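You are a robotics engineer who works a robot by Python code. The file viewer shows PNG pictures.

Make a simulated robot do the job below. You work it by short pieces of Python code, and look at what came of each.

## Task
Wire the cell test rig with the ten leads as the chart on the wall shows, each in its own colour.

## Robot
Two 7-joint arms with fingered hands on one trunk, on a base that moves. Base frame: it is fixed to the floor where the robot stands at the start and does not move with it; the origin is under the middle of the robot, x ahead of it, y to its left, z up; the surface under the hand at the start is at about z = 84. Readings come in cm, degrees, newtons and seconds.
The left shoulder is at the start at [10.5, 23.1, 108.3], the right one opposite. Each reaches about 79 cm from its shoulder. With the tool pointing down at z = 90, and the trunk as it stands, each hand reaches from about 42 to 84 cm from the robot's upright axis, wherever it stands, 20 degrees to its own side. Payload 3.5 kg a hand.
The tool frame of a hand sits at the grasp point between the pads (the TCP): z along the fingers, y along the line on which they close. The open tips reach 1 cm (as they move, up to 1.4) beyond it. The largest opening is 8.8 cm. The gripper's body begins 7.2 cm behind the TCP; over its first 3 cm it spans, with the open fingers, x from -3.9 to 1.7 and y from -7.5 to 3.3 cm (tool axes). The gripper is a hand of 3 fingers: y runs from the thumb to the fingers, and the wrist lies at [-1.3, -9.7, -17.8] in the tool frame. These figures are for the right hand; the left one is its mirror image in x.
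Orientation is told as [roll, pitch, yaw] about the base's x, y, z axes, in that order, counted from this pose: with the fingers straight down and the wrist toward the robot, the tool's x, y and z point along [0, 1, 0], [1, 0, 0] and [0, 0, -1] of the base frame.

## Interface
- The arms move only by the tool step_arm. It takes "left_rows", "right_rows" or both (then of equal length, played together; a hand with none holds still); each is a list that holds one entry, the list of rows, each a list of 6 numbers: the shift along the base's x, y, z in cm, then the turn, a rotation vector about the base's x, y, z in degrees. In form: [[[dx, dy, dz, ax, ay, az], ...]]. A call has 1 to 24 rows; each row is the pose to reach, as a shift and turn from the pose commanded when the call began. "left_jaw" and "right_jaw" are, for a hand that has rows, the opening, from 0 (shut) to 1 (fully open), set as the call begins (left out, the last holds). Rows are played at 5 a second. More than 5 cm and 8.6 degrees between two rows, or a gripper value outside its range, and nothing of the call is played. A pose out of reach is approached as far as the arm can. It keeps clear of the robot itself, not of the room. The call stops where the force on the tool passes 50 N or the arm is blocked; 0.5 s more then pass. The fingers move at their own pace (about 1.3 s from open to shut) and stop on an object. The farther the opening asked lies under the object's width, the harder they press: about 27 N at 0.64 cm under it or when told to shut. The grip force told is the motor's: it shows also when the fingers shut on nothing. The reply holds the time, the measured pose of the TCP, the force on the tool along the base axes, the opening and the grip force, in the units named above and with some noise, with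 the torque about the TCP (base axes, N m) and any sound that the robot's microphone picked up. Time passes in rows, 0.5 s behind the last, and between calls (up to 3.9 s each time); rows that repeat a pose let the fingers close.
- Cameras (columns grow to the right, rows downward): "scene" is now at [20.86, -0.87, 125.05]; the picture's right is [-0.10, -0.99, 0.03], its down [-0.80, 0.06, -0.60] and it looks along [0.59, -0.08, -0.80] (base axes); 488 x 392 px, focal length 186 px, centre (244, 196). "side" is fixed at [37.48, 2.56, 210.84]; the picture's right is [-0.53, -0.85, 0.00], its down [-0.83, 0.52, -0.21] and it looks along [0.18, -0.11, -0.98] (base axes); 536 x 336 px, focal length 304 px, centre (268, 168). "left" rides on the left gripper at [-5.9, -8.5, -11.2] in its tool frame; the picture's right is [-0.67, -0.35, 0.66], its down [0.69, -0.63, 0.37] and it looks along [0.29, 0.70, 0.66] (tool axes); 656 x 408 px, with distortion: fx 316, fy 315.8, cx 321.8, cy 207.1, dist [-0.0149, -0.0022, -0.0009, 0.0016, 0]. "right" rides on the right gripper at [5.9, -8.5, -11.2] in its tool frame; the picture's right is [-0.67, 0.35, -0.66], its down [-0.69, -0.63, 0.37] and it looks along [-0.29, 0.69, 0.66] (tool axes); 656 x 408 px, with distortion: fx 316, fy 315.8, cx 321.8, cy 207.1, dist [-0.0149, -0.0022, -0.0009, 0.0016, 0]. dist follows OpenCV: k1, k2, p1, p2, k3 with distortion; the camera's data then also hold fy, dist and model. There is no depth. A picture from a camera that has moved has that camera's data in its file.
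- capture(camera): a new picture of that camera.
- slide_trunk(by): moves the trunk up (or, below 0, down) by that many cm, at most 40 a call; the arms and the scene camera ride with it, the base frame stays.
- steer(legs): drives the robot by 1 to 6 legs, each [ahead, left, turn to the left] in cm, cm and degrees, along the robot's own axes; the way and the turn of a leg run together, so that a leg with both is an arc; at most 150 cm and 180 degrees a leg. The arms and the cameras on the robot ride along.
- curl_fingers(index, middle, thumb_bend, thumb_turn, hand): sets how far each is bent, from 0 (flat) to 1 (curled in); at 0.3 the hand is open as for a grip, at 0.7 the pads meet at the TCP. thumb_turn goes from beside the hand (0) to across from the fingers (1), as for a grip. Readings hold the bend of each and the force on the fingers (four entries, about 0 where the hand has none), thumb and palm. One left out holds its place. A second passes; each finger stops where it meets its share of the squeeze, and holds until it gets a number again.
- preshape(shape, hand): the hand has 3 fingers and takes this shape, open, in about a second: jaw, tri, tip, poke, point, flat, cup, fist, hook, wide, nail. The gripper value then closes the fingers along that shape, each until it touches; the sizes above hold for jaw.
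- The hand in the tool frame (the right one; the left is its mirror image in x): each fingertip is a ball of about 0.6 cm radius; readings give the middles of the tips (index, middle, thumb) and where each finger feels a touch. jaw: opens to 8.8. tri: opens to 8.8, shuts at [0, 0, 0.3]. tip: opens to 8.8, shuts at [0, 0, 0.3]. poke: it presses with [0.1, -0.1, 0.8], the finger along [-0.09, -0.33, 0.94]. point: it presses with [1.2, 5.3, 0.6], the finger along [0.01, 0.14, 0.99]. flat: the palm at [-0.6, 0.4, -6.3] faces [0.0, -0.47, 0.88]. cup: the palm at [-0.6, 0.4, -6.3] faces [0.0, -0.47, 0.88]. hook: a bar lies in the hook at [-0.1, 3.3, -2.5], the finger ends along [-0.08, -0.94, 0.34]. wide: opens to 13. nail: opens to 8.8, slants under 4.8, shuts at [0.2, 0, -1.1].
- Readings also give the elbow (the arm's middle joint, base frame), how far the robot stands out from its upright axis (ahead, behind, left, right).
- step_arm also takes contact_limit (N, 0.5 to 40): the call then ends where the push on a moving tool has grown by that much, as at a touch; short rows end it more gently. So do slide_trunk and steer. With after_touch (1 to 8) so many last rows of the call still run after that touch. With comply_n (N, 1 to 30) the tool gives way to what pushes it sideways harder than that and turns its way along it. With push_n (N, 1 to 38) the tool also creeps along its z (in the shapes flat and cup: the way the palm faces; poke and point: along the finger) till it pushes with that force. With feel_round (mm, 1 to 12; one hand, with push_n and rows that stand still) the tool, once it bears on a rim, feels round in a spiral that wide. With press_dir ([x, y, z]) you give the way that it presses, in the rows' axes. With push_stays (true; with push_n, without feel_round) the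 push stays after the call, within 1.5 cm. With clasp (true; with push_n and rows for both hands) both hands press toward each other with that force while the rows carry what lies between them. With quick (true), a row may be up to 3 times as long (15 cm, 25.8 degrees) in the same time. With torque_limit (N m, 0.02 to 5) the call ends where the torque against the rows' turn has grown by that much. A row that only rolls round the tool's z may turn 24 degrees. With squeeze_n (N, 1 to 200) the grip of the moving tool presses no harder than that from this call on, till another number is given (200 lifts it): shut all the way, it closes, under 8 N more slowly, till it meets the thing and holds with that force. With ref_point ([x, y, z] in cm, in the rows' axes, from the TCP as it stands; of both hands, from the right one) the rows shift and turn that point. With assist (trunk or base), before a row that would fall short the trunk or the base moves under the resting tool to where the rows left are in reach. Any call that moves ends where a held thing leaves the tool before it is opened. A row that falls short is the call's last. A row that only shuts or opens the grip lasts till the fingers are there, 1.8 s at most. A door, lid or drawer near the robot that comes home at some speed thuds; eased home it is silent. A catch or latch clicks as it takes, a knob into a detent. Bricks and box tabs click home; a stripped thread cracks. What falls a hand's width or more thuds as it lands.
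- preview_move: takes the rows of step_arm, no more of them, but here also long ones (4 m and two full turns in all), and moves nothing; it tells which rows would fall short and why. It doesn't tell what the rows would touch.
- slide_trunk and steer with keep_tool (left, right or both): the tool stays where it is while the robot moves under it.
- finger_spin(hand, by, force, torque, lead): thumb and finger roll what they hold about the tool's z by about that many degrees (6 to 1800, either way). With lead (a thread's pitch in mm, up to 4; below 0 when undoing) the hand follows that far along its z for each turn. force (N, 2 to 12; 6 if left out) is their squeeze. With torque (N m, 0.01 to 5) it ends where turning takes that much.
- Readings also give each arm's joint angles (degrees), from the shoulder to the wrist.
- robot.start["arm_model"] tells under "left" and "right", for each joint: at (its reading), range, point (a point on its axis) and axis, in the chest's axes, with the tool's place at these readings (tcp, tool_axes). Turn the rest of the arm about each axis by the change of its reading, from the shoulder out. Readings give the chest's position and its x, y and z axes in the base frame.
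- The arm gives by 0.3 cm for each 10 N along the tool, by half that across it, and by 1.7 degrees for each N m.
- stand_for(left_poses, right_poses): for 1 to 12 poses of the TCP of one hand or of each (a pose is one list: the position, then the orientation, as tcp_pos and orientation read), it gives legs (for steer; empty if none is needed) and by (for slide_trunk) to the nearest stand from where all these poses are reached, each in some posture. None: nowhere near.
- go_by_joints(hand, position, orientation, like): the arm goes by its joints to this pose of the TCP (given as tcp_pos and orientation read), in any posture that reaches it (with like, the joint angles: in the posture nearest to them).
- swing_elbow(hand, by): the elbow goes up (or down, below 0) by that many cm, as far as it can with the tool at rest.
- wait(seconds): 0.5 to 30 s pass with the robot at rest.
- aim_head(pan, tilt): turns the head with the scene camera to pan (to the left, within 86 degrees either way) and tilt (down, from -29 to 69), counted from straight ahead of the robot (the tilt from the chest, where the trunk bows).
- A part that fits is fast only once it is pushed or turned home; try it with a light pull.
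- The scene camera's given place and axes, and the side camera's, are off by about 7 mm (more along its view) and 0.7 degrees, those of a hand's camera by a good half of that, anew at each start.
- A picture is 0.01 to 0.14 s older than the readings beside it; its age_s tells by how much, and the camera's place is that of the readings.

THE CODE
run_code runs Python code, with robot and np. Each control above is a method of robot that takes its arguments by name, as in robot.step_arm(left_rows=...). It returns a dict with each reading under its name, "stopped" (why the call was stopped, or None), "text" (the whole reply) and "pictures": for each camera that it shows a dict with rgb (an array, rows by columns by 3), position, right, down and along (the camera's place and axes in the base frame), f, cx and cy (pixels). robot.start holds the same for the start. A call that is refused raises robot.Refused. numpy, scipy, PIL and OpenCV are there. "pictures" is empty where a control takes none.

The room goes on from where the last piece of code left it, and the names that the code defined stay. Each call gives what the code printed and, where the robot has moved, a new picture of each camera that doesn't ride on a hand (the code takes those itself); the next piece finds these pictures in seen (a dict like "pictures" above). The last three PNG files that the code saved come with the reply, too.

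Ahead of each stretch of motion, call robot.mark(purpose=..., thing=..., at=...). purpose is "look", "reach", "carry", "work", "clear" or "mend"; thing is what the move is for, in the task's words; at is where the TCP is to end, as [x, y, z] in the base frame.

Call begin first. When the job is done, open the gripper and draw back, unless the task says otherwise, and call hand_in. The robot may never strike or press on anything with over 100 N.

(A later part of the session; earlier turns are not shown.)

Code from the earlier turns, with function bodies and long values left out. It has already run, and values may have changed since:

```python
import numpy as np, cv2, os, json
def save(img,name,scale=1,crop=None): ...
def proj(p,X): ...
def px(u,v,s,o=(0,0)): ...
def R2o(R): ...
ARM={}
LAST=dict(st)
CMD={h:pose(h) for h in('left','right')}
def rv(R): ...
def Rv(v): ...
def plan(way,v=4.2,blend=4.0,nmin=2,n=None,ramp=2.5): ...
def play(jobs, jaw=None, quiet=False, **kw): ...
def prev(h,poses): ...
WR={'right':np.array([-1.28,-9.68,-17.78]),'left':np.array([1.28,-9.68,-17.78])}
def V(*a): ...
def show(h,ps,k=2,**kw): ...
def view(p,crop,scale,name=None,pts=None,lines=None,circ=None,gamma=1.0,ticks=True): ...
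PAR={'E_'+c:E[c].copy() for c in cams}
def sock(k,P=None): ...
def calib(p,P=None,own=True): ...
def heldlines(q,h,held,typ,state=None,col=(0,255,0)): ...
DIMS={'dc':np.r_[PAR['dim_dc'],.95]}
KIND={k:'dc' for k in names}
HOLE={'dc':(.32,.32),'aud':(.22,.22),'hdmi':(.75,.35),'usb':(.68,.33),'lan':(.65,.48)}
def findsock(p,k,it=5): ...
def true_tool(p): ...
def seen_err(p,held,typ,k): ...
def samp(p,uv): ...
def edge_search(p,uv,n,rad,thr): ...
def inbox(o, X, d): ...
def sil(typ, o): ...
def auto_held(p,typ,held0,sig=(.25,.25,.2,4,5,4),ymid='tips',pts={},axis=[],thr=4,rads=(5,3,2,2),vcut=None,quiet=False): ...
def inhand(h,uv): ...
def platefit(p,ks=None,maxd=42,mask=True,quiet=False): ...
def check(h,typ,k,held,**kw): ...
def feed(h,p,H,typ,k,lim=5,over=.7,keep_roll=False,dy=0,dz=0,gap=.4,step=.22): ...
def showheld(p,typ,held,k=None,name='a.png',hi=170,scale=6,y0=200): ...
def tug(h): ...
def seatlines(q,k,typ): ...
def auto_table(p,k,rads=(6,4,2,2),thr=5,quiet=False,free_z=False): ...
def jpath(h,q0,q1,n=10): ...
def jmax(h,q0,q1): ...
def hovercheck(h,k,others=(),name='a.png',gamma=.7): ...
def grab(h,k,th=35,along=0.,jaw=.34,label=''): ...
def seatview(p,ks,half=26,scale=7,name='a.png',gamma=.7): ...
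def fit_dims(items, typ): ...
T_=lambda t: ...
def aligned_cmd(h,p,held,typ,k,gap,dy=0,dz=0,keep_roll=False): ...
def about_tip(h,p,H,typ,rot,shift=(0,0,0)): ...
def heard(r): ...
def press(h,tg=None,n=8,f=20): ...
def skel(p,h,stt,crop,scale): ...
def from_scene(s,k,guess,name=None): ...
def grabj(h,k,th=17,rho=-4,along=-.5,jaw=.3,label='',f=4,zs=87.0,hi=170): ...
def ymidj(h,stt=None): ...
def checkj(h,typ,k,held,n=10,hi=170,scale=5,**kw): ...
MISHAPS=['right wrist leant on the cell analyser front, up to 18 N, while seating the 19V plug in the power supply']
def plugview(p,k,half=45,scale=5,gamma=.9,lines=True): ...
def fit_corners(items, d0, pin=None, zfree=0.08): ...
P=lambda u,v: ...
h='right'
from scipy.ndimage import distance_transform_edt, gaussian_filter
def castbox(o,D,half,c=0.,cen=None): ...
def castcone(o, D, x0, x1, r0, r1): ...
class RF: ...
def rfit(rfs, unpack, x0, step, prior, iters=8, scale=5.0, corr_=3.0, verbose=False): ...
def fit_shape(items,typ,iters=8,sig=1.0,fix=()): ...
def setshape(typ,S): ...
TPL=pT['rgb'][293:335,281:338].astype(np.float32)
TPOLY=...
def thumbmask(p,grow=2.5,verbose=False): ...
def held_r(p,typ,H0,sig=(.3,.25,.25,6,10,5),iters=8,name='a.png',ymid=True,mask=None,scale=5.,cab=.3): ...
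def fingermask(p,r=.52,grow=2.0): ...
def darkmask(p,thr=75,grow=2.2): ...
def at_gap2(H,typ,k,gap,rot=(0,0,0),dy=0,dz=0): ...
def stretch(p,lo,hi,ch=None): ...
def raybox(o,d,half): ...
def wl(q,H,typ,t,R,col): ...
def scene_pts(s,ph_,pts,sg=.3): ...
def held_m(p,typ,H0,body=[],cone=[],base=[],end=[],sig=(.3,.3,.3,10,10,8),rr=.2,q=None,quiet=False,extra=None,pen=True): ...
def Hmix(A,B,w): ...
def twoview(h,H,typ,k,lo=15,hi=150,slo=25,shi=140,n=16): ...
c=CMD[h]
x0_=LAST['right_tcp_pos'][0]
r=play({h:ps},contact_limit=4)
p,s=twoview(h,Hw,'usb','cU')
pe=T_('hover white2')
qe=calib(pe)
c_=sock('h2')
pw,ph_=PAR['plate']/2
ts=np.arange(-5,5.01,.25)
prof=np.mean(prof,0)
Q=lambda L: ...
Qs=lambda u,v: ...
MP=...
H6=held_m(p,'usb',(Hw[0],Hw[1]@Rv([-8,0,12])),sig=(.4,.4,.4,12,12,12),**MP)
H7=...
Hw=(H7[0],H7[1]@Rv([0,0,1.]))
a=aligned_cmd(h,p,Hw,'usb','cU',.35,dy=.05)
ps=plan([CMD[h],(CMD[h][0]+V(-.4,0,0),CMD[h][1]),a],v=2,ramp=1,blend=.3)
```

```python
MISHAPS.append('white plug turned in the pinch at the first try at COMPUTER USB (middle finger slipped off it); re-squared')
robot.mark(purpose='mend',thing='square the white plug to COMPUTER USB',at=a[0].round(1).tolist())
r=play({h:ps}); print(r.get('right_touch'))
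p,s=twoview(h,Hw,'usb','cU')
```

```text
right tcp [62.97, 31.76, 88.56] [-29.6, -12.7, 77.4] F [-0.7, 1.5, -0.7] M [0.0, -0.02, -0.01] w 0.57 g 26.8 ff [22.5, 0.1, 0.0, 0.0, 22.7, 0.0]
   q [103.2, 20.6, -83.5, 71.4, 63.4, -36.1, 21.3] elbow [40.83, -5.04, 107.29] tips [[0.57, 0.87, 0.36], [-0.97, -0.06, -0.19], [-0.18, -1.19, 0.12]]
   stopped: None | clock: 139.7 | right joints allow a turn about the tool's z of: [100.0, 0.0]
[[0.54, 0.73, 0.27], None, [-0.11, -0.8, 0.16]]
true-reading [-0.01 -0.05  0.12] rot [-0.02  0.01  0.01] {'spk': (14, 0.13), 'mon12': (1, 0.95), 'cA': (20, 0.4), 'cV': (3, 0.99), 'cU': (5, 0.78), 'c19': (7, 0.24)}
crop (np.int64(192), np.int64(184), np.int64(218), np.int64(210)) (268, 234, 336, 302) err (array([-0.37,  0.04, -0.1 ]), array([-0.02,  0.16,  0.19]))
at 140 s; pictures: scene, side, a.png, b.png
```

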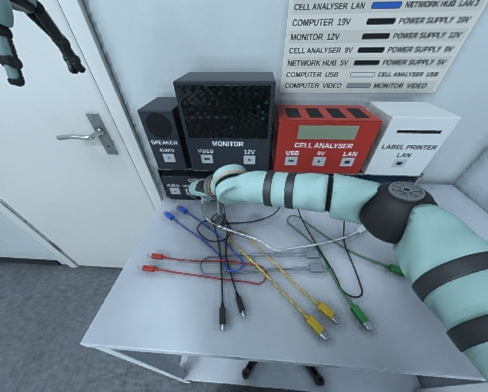

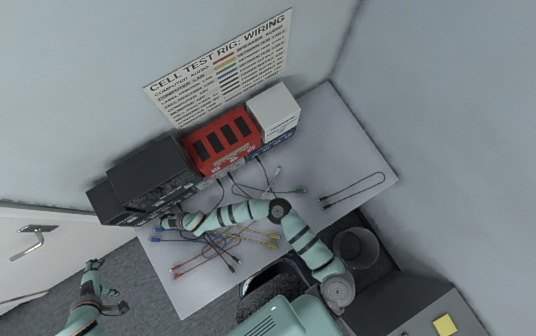

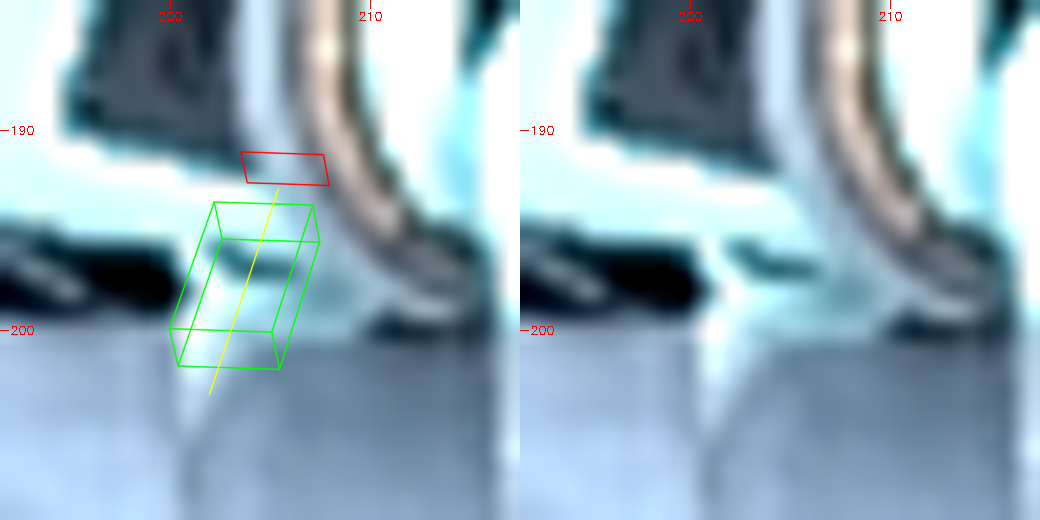

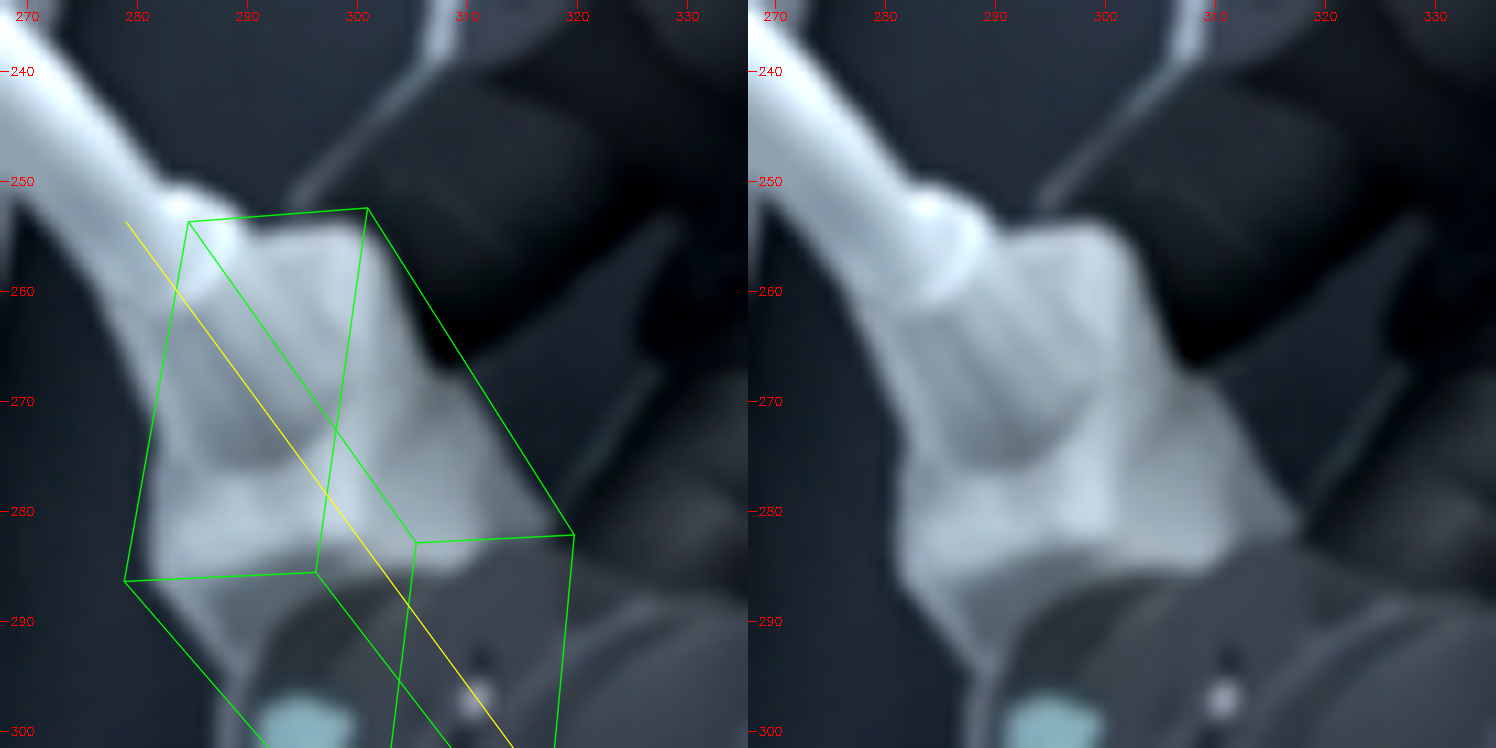

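```python
Y_,X_=np.mgrid[:408,:656]; fm=np.hypot(X_-310,Y_-258)<11.5
Hx=held_r(p,'usb',Hw,mask=fm,iters=9,sig=(.15,.12,.12,6,3,3)); print('err',seen_err(p,Hx,'usb','cU'))
view(stretch(p,15,150),(268,234,348,344),8,'b.png',lines=heldlines(calib(p,own=False),h,Hx,'usb',p['state']))
```

```text
thumb shift [6 1] 0.89
held change [-0.09 -0.07  0.05 -0.26  0.28 -0.64] +- [0.03 0.02 0.02 0.72 0.46 0.62] tip sd [0.04 0.03] rms 6.5
  tips in plug [[-0.54, 1.15, 0.24], [0.24, -0.23, 1.24], [-0.47, -1.05, 0.34]] touch [[-0.59, 1.0, 0.3], None, [-0.43, -0.65, 0.36]]
err (array([-0.46, -0.05, -0.06]), array([-0.28,  0.44, -0.45]))
at 140 s; pictures: a.png, b.png
```

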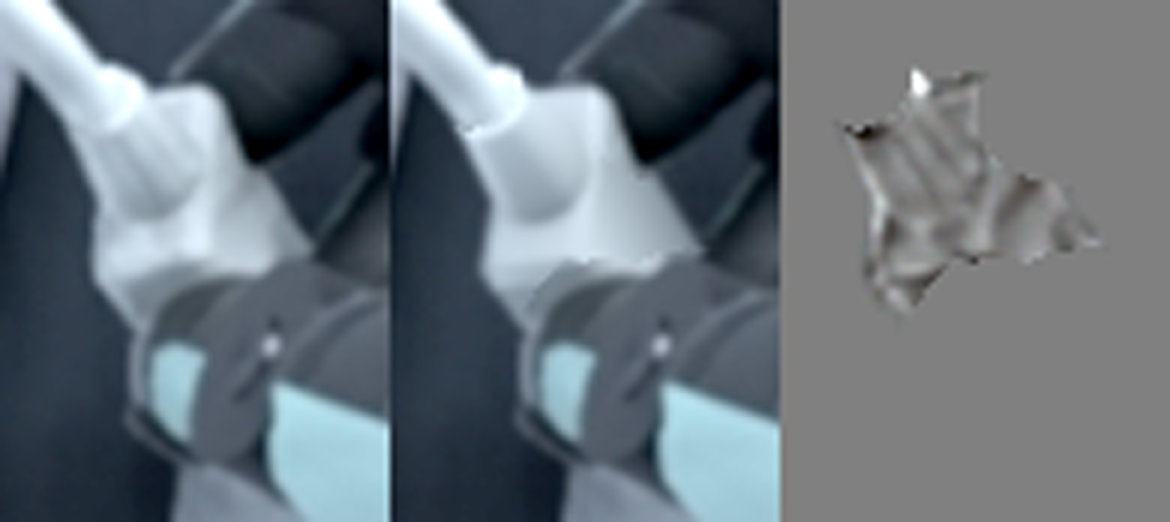

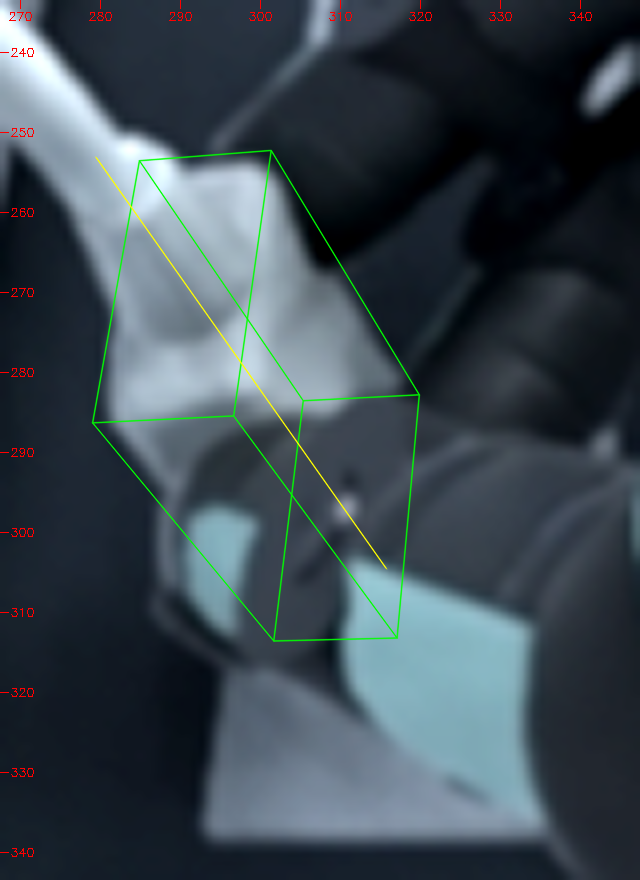

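```python
Hw=Hmix(Hw,Hx,.6)
robot.mark(purpose='work',thing='white USB plug into COMPUTER USB',at=[64.3,31.8,88.6])
x0_=LAST['right_tcp_pos'][0]
r=feed(h,p,Hw,'usb','cU',lim=4,gap=.3,over=.9,dy=.07); print('went',LAST['right_tcp_pos'][0]-x0_,r.get('right_touch'))
p,s=twoview(h,Hw,'usb','cU')
```

```text
right tcp [63.77, 31.91, 88.73] [-30.0, -12.8, 77.5] F [-2.7, 0.2, 0.7] M [-0.01, 0.02, -0.03] w 0.56 g 26.5 ff [23.1, 0.0, 0.0, 0.1, 23.7, 0.1]
   q [103.5, 19.9, -83.7, 69.0, 65.0, -34.6, 18.5] elbow [40.47, -4.79, 107.21] tips [[0.51, 0.99, 0.37], [-0.97, -0.06, -0.19], [0.6, -1.21, 0.21]]
   stopped: stopped in row 7 (right hand): the force on the tool changed by as much as was asked; the commanded pose now lies on the row's line, as far along as the tool got | clock: 141.7 | right joints allow a turn about the tool's z of: [100.0, 0.0] | stopped in row 7 (right hand): the force on the tool changed by as much as was asked; the commanded pose now lies on the row's line, as far along as the tool got
went 0.8000000000000043 [[0.47, 0.67, 0.27], None, [0.51, -0.85, 0.16]]
true-reading [-0.05 -0.14  0.07] rot [-0.04 -0.02 -0.01] {'spk': (17, 0.2), 'cA': (20, 0.41), 'cV': (6, 0.9), 'cU': (5, 0.75), 'c19': (7, 0.26)}
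crop (np.int64(192), np.int64(182), np.int64(218), np.int64(208)) (268, 234, 336, 302) err (array([0.34, 0.05, 0.06]), array([-0.2 , -0.07, -0.2 ]))
at 142 s; pictures: scene, side, a.png, b.png
```

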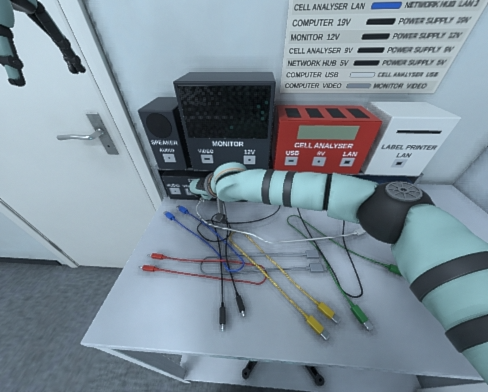

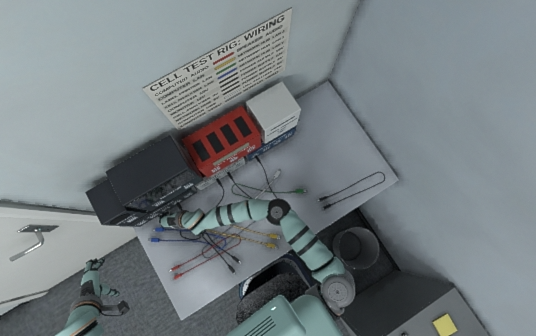

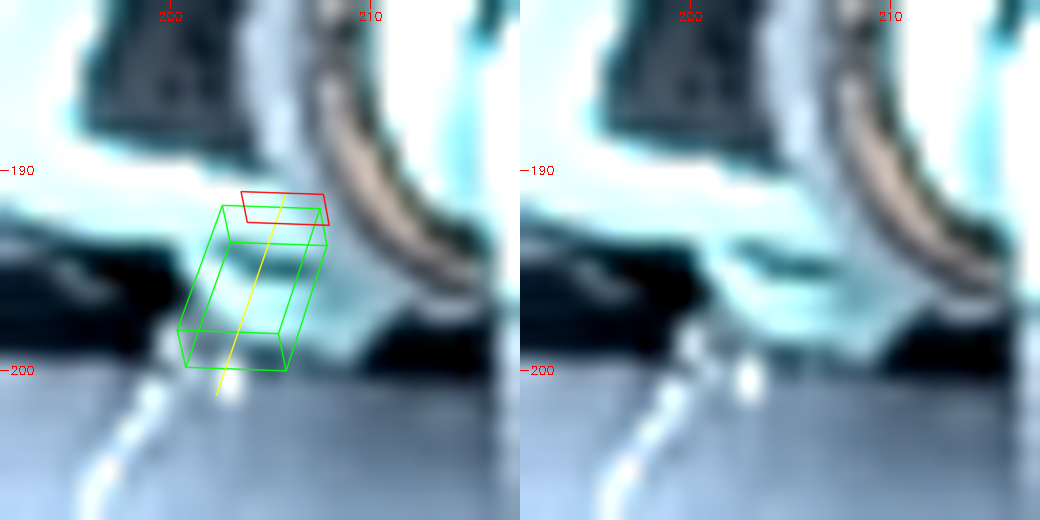

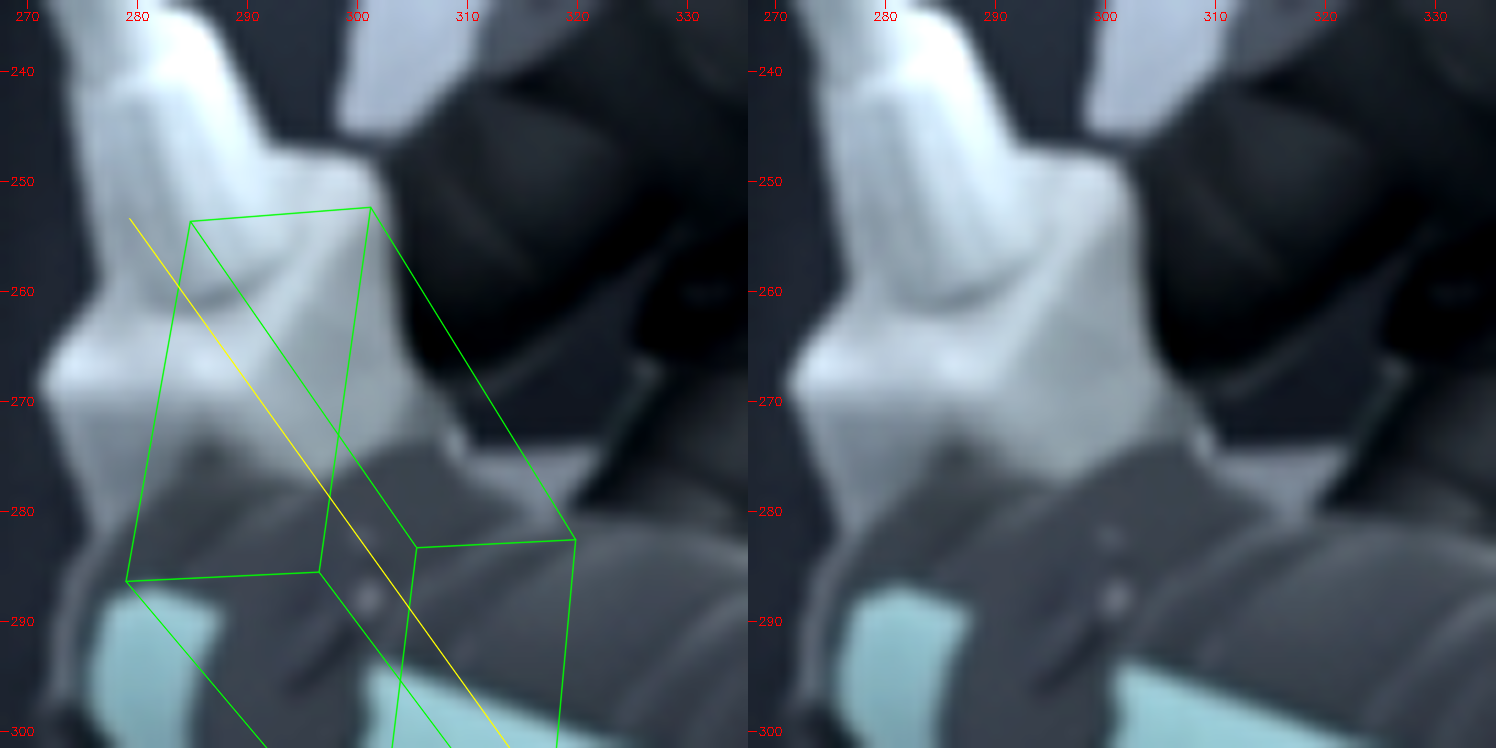

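```python
Q=lambda L:[px(u-748,v,11,(268,234)) for u,v in L]
MP=dict(body=Q([(1025,147),(1090,157),(1120,172),(835,305),(800,350),(787,382),(810,440),(835,505),(1165,372)]),cone=Q([(822,110),(835,200),(848,275),(985,60),(1015,130)]),base=Q([(880,305),(940,312),(1000,290),(1040,255)]),end=Q([(825,85),(880,90),(940,70),(965,30),(930,8)]))
H8=held_m(p,'usb',(Hw[0]+Hw[1]@V(-.35,0,0),Hw[1]@Rv([0,0,-20])),sig=(.4,.4,.4,12,12,12),**MP); print('err',seen_err(p,H8,'usb','cU'))
fm=np.hypot(X_-311,Y_-257)<10.5
def thumbmask(p,grow=2.5,verbose=False):
    im=p['rgb'].astype(np.float32); left=p['cam']=='left'
    if left: im=im[:,::-1].copy()
    M=np.zeros(TPL.shape[:2],np.uint8); cv2.fillPoly(M,[(TPOLY-[281,293]).round().astype(np.int32)],1); M=cv2.erode(M,np.ones((5,5),np.uint8),borderValue=1)
    ox=12 if left else 0
    sub=im[268:368,258+ox:364+ox]; T=TPL[M>0]; T=T-T.mean(); T/=np.linalg.norm(T); sc=np.zeros((sub.shape[0]-42+1,sub.shape[1]-57+1))
    for i in range(sc.shape[0]):
        for j in range(sc.shape[1]):
            w=sub[i:i+42,j:j+57][M>0]; w=w-w.mean(); sc[i,j]=(w*T).sum()/np.linalg.norm(w)
    i,j=np.unravel_index(sc.argmax(),sc.shape); sh=np.array([258+ox+j-281,268+i-293])
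    if verbose: print('thumb shift',sh,round(sc.max(),2))
    m=np.zeros(im.shape[:2],np.uint8); cv2.fillPoly(m,[(TPOLY+sh).round().astype(np.int32)],1); m=distance_transform_edt(m==0)<=grow
    return m[:,::-1] if left else m
Hx=held_r(p,'usb',H8,mask=fm,iters=9,sig=(.2,.2,.2,6,5,5)); print('err',seen_err(p,Hx,'usb','cU'))
view(stretch(p,15,150),(258,224,348,344),8,'b.png',lines=heldlines(calib(p,own=False),h,Hx,'usb',p['state']))
```

```text
change [ 0.08  0.07 -0.32 14.58  2.62 -1.55  0.01  0.04 -0.05] +- [0.06 0.07 0.04 3.72 1.49 2.01] tip sd [0.13 0.09] corr -0.81 
 res [-0.2 -0.2  1.1 -0.1 -0.3  0.9  0.1 -0.4 -0.5  0.2  0.3  0.   0.4  0.3 -0.2  0.  -0.2 -0.2  0.3 -0.1  0.1 -0.1 -0.3  0.3  0.2  0.2 -0.8  1.2  0.2 -0.1  0.3
  1.3 -0.6] 
 tips [[-0.69, 1.14, 0.32], [0.46, 0.3, 1.58], [-0.49, -1.06, 0.48]]
err (array([-0.07, -0.76, -0.37]), array([ 14.71,  -0.09, -21.62]))
thumb shift [-4 -8] 0.93
held change [-0.13 -0.13  0.13 -1.38  1.58  2.11] +- [0.01 0.01 0.01 0.47 0.23 0.24] tip sd [0.01 0.01] rms 7.7
  tips in plug [[-0.52, 1.28, 0.21], [0.56, 0.37, 1.48], [-0.4, -0.92, 0.32]] touch [[-0.5, 0.96, 0.32], None, [-0.4, -0.56, 0.41]]
err (array([-0.22, -0.76, -0.32]), array([ 13.62,   1.45, -19.31]))
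at 142 s; pictures: a.png, b.png
```

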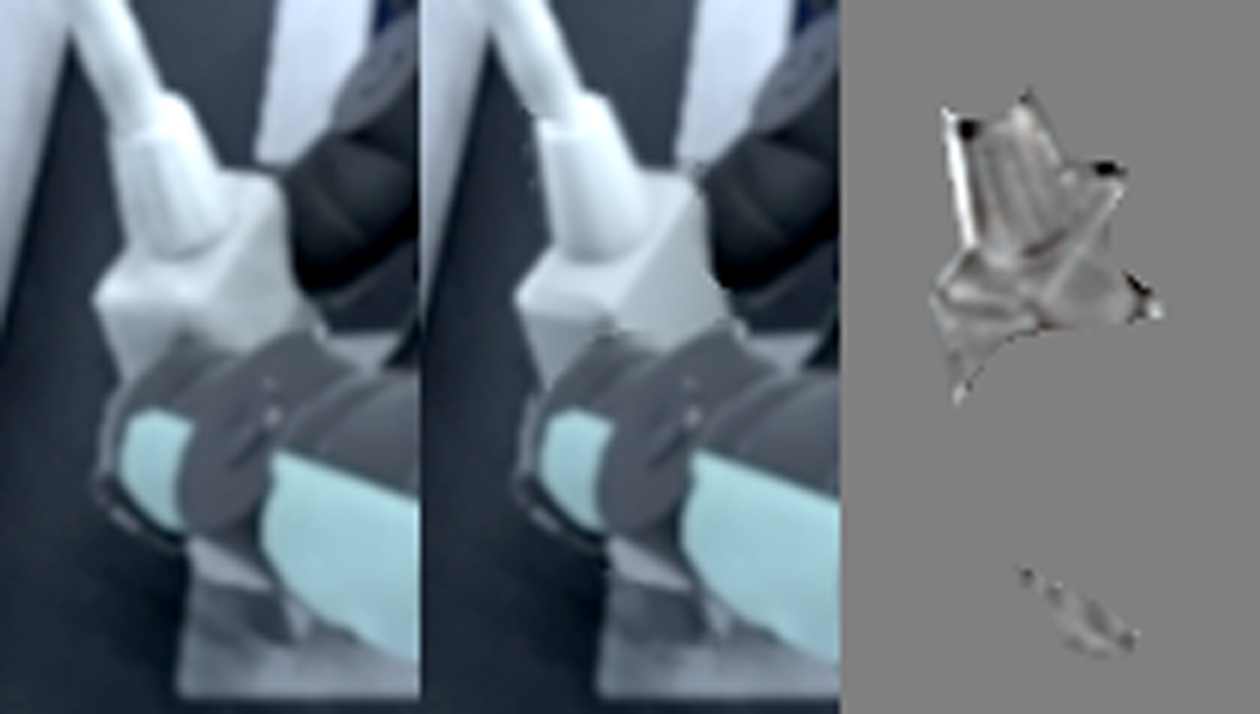

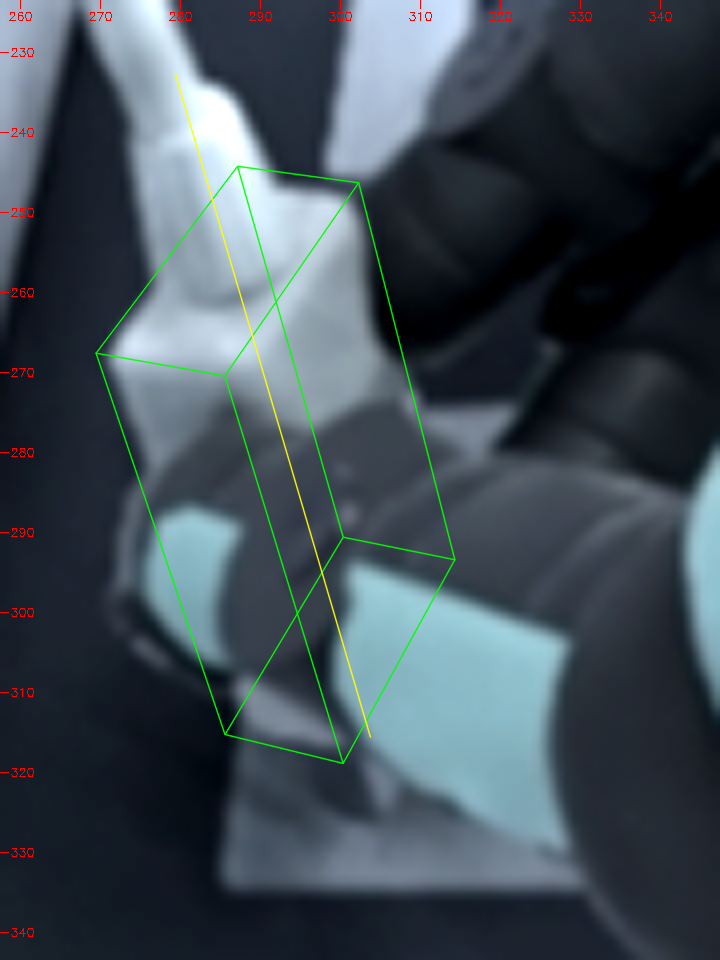

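```python
Hw=Hx
def socklines(q,k):
    L=[]
    for (hw,hh),col in((HOLE[KIND[k]],(255,0,0)),(PAR['plate']/2,(0,255,0))):
        u=proj(q,[sock(k)+V(0,a_*hw,b_*hh) for a_,b_ in((1,1),(1,-1),(-1,-1),(-1,1))]); L+=[(u[i],u[(i+1)%4],col) for i in range(4)]
    return L
pm=T_('mid white2'); platefit(pm); qm=calib(pm); u=proj(qm,sock('cU'))[0].astype(int); print(u,HOLE)
print([(k,findsock(pm,k)[1]) for k in ['cU','c19','cV']])
im1=view(stretch(pm,15,170),(u[0]-35,min(u[1]-35,338),u[0]+35,min(u[1]+35,408)),9,lines=socklines(qm,'cU'))
im2=view(stretch(p,15,150),(275,268,345,338),9,lines=socklines(calib(p),'cU'))
save(np.hstack([im1,im2]),'a.png')
for t_ in ['pre c19','hover B2','pile','pile2','hover B1']:
    pp=T_(t_); 
    try:
        uv,d,bad=findsock(pp,'cU'); print(t_,uv,d,bad,np.linalg.norm(calib(pp)['position']-sock('cU')).round(1))
    except Exception as e: print(t_,e)
```

```text
true-reading [ 0.08 -0.15 -0.03] rot [-0.16 -0.06 -0.15] {'spk': (5, 0.22), 'cV': (16, 0.27), 'cU': (8, 0.09)}
[306 408] {'dc': (0.32, 0.32), 'aud': (0.22, 0.22), 'hdmi': (0.75, 0.35), 'usb': (0.68, 0.33), 'lan': (0.65, 0.48)}
[('cU', None), ('c19', None), ('cV', array([0.  , 0.07, 0.  ]))]
pre c19 [338.1  252.82] [ 0.   -0.14 -0.38] 0.4573643410852713 20.2
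hover B2 None None 0 26.3
pile [366.28 170.41] [ 0.    0.07 -0.12] 0.0 54.6
pile2 [365.55 303.89] [ 0.   0.4 -1.2] 0.2713178294573643 45.9
hover B1 None None 0 22.8
at 142 s; pictures: a.png
```

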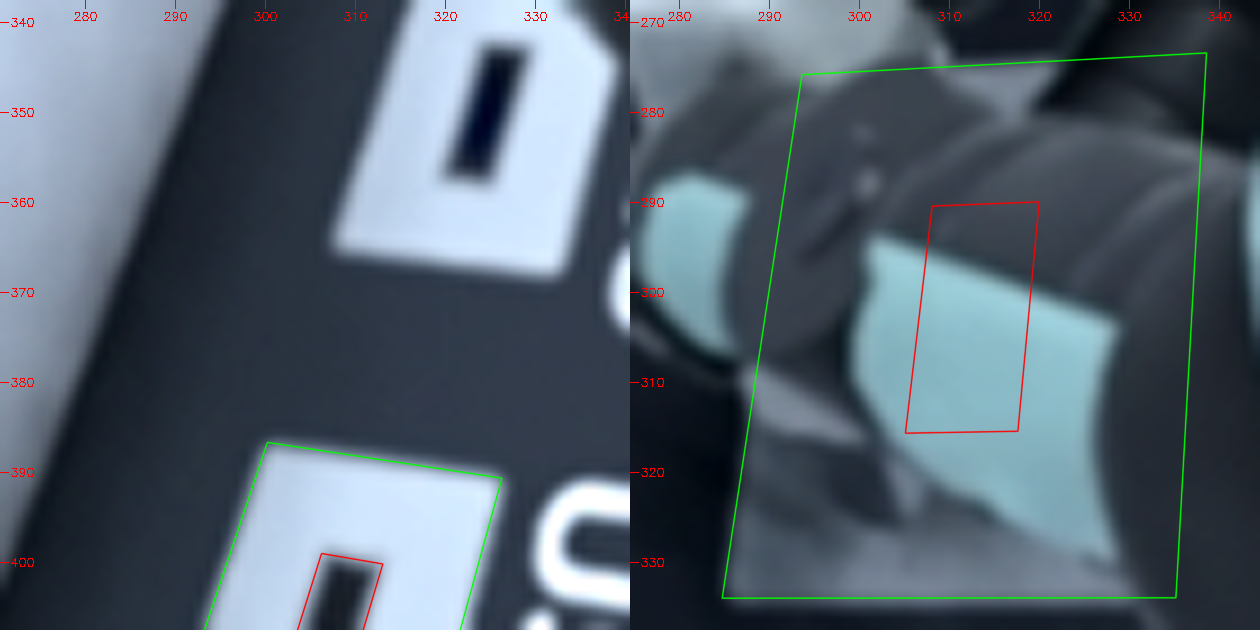

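```python
def tip_path(h,p,H,typ,k,n,dy=0,dz=0,rot=(0,0,0),x=None,lead=1.0):
    t,R=true_tool(p); L=DIMS[typ][0]/2+DIMS[typ][3]; Rp=R@H[1]; tip=t+R@H[0]+Rp[:,0]*L; tg=sock(k)+V(0,dy,dz); tg[0]=max(tip[0],sock(k)[0]) if x is None else sock(k)[0]+x
    w=rv(Rv(rot)@Rp.T); out=[]
    for i in range(1,n+1):
        f=i/n; f=f*f*(3-2*f); fr=min(1,f*lead); dR=Rv(w*fr); out.append((tip+(tg-tip)*f+dR@(t-tip)+(CMD[h][0]-t),dR@CMD[h][1]))
    return out
ps=tip_path(h,p,Hw,'usb','cU',9,dy=.1,dz=-.02,lead=1.2); print(ps[-1][0],R2o(ps[-1][1]),ps[-1][0]+ps[-1][1]@WR[h]); prev(h,ps+[(ps[-1][0]+V(1,0,0),ps[-1][1])])
robot.mark(purpose='work',thing='white USB plug into COMPUTER USB',at=(ps[-1][0]+V(.8,0,0)).round(1).tolist())
r=play({h:ps+[ps[-1]]*3},push_n=3.5,press_dir=[1,0,0]); print(r.get('right_touch'))
p,s=twoview(h,Hw,'usb','cU')
```

```text
[63.75 32.18 88.81] [-32.09   0.68  97.12] [ 56.63  21.72 104.67]
every row is in reach
right fingertips at the last pose, as now bent (base frame): [[64.5, 33.1, 88.2], [65.5, 32.2, 89.4], [64.6, 30.9, 88.3]]
right tcp [63.53, 31.95, 88.74] [-32.1, 0.7, 96.8] F [-4.2, -6.2, -0.4] M [0.0, -0.01, -0.15] w 0.63 g 27.2 ff [19.7, 0.0, 0.0, 0.0, 25.2, 0.1]
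   q [104.9, 15.6, -79.9, 56.4, 103.6, -43.7, -33.8] elbow [40.32, -2.21, 107.35] tips [[0.59, 0.85, 0.19], [-0.97, -0.06, -0.19], [0.12, -1.39, 0.21]]
   stopped: None | clock: 144.2 | right joints allow a turn about the tool's z of: [10.0, -20.0]
[[0.54, 0.56, 0.3], None, [0.12, -0.97, 0.32]]
true-reading [-0.08 -0.19  0.14] rot [-0.02  0.01 -0.03] {'cU': (7, 0.41), 'c19': (6, 0.29)}
crop (np.int64(192), np.int64(183), np.int64(218), np.int64(209)) (268, 234, 336, 302) err (array([-0.24, -0.2 , -0.02]), array([-0.  , -0.03, -0.3 ]))
at 144 s; pictures: scene, side, a.png, b.png
```

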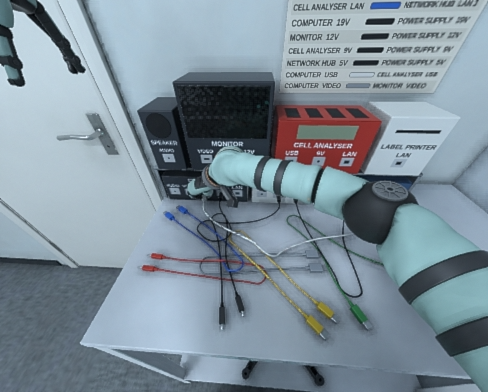

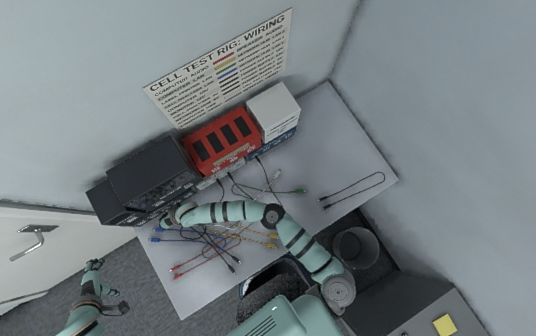

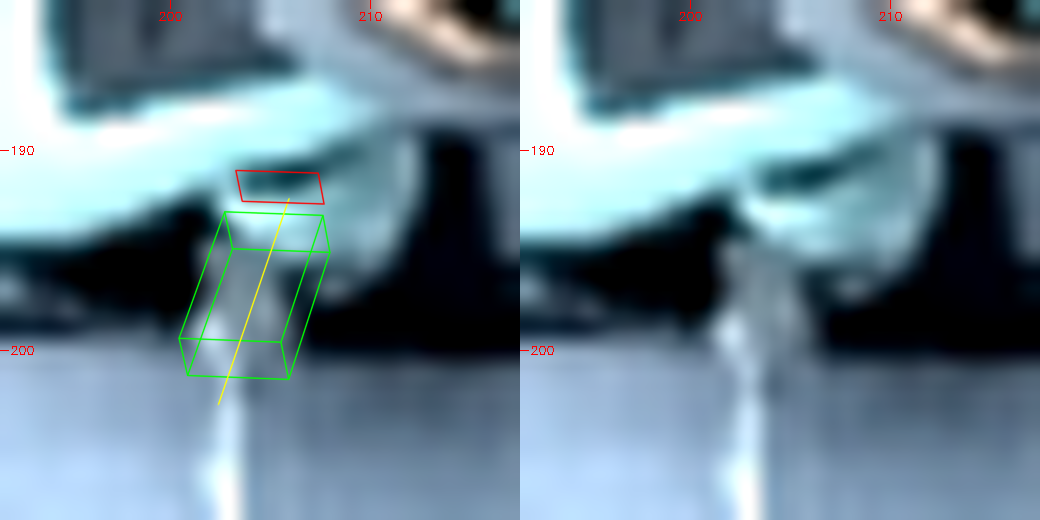

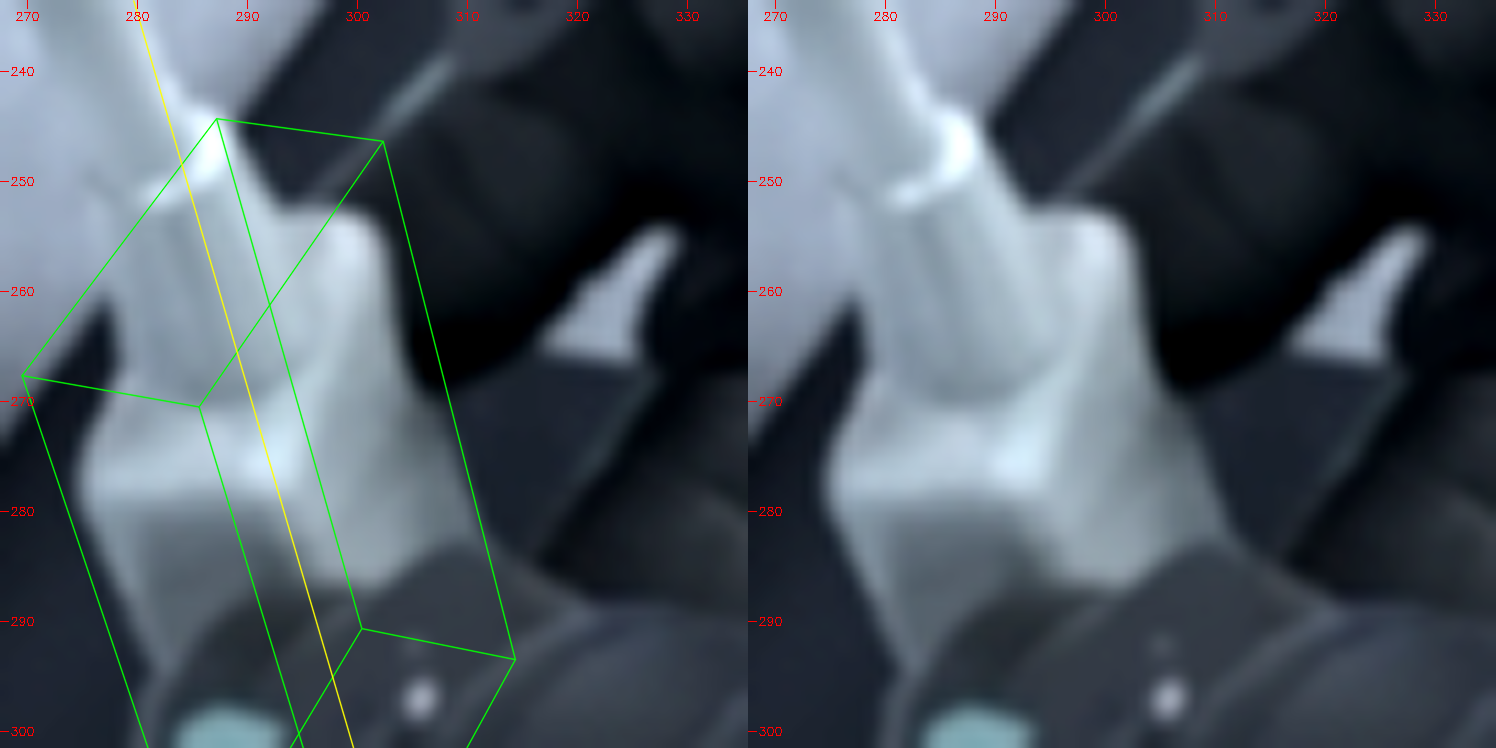

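```python
MP=dict(body=Q([(1040,210),(1085,210),(1120,228),(1185,420),(1210,480),(1228,525),(862,385),(838,440),(825,490),(840,545),(870,610),(898,665)]),cone=Q([(852,290),(862,350),(990,140),(1022,205)]),base=Q([(890,390),(950,407),(1010,390),(1055,345)]),end=Q([(845,185),(900,208),(955,190),(980,150),(955,105)]))
H8=held_m(p,'usb',(Hw[0]+Hw[1]@V(.2,-.2,0),Hw[1]@Rv([-5,0,10])),sig=(.4,.4,.4,12,12,12),**MP); print('err',seen_err(p,H8,'usb','cU'))
fm=np.hypot(X_-311,Y_-259)<10.5
Hx=held_r(p,'usb',H8,mask=fm,iters=9,sig=(.2,.2,.2,6,5,5)); print('err',seen_err(p,Hx,'usb','cU'))
view(stretch(p,15,150),(258,224,358,364),7,'b.png',lines=heldlines(calib(p,own=False),h,Hx,'usb',p['state'])+socklines(calib(p),'cU'))
```

```text
change [ 0.14  0.2   0.05  2.88  0.31 -5.03  0.01  0.03 -0.06] +- [0.08 0.06 0.05 3.45 1.61 2.12] tip sd [0.13 0.1 ] corr -0.92 
 res [-0.6  0.3 -0.2 -0.6  0.3  0.8  0.3 -0.8 -0.2  0.9  0.5 -0.2  0.2  0.6  0.5  0.1 -0.3 -0.3 -0.3 -0.6 -0.6  0.   0.6  0.2  0.1  0.4  0.4  0.5  0.1  0.2  0.
 -0.4  0.5  1.1 -0.7] 
 tips [[-0.87, 1.16, 0.33], [0.28, 0.27, 1.46], [-0.38, -1.07, 0.51]]
err (array([ 0.05,  0.03, -0.01]), array([-2.16,  0.31,  4.65]))
thumb shift [1 1] 0.96
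held change [-0.2  -0.05  0.05 -2.34  3.75  3.83] +- [0.02 0.02 0.02 0.46 0.44 0.44] tip sd [0.03 0.03] rms 5.9
  tips in plug [[-0.61, 1.24, 0.28], [0.4, 0.22, 1.45], [-0.28, -1.02, 0.4]] touch [[-0.51, 0.95, 0.21], None, [-0.2, -0.6, 0.34]]
err (array([-0.16,  0.11, -0.12]), array([-4.64,  4.03,  8.42]))
at 144 s; pictures: a.png, b.png
```

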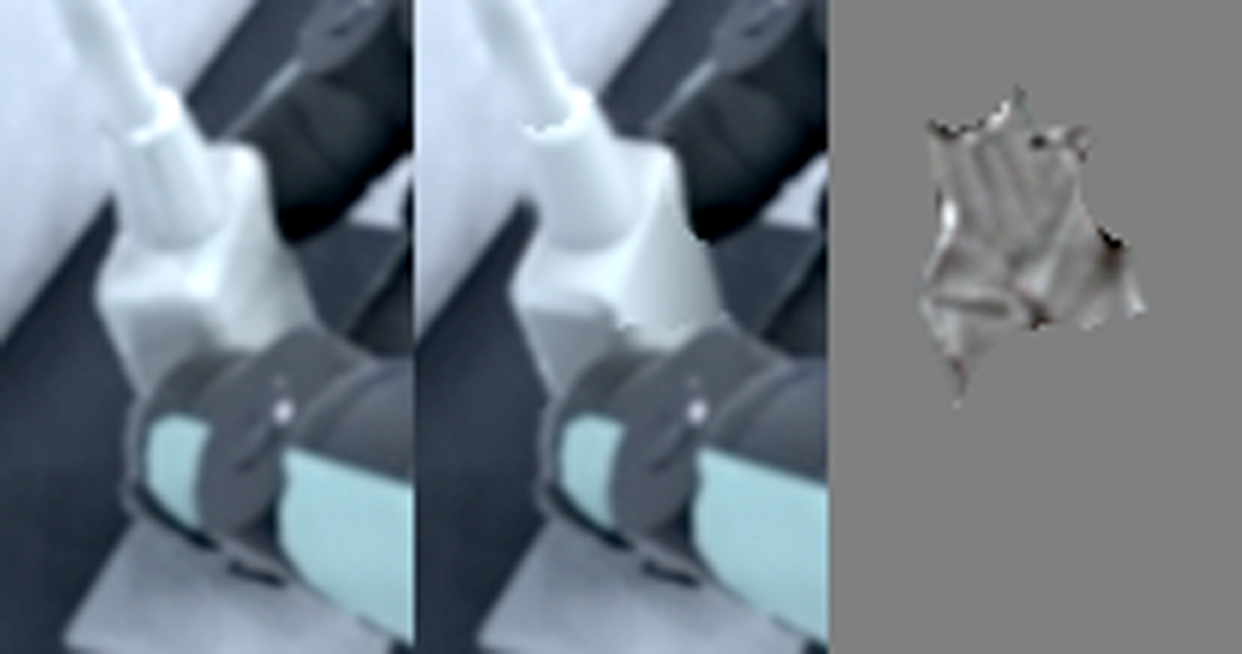

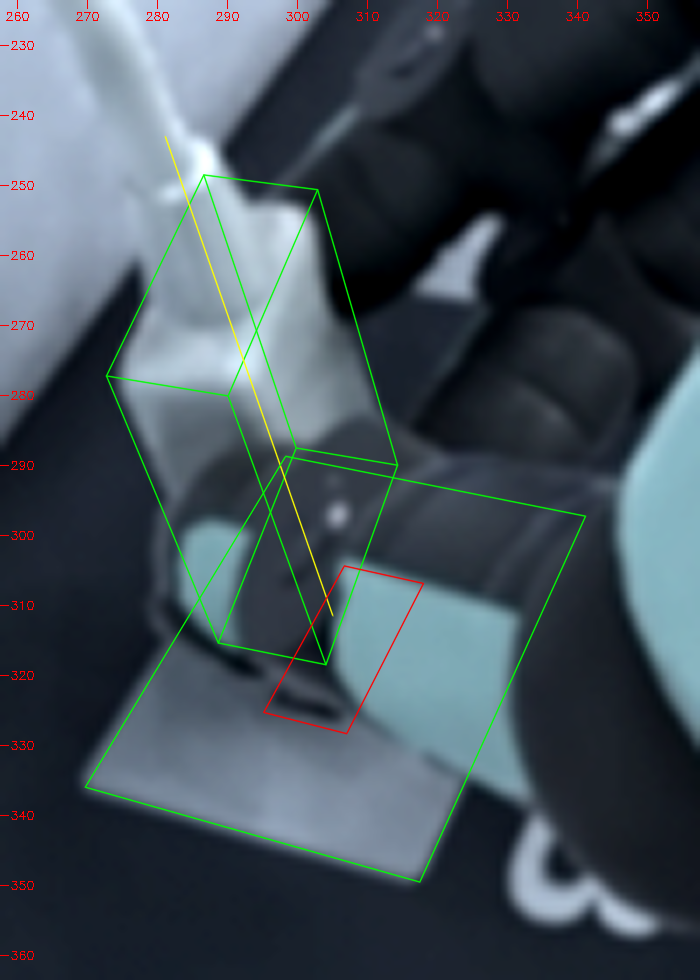

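```python
Hw=Hmix(H8,Hx,.3)
tg=about_tip(h,p,Hw,'usb',[1.5,-1,-2],(0,0,0)); r=press(h,tg,n=7,f=17); print(r.get('right_touch'))
p,s=twoview(h,Hw,'usb','cU')
view(stretch(p,15,150),(258,224,358,364),7,'a.png',lines=socklines(calib(p),'cU'))
```

```text
right tcp [64.46, 32.34, 88.72] [-33.3, -0.9, 95.3] F [-0.6, -0.2, 0.3] M [-0.01, 0.01, -0.02] w 0.0 g 25.7 ff [0.1, 0.1, 0.1, 0.0, 0.0, 0.1]
   q [104.4, 15.0, -80.0, 55.2, 101.2, -40.8, -33.1] elbow [40.1, -2.33, 107.12] tips [[0.45, 0.19, 0.32], [-0.89, 0.19, 0.26], [-0.09, -0.56, 0.19]]
   stopped: stopped in row 7 (right hand): the held thing left the tool; the commanded pose is now the measured one | clock: 146.3 | right joints allow a turn about the tool's z of: [10.0, -20.0] | stopped in row 7 (right hand): the held thing left the tool; the commanded pose is now the measured one
went 0.93
None
true-reading [ 0.04 -0.19  0.01] rot [-0.06  0.    0.02] {'spk': (1, 0.07), 'cA': (6, 0.06), 'cU': (8, 0.26), 'c19': (8, 1.1)}
crop (np.int64(192), np.int64(181), np.int64(218), np.int64(207)) (268, 234, 336, 302) err (array([ 1.05,  0.4 , -0.15]), array([-1.2 ,  0.38,  4.23]))
at 146 s; pictures: scene, side, b.png, a.png
```

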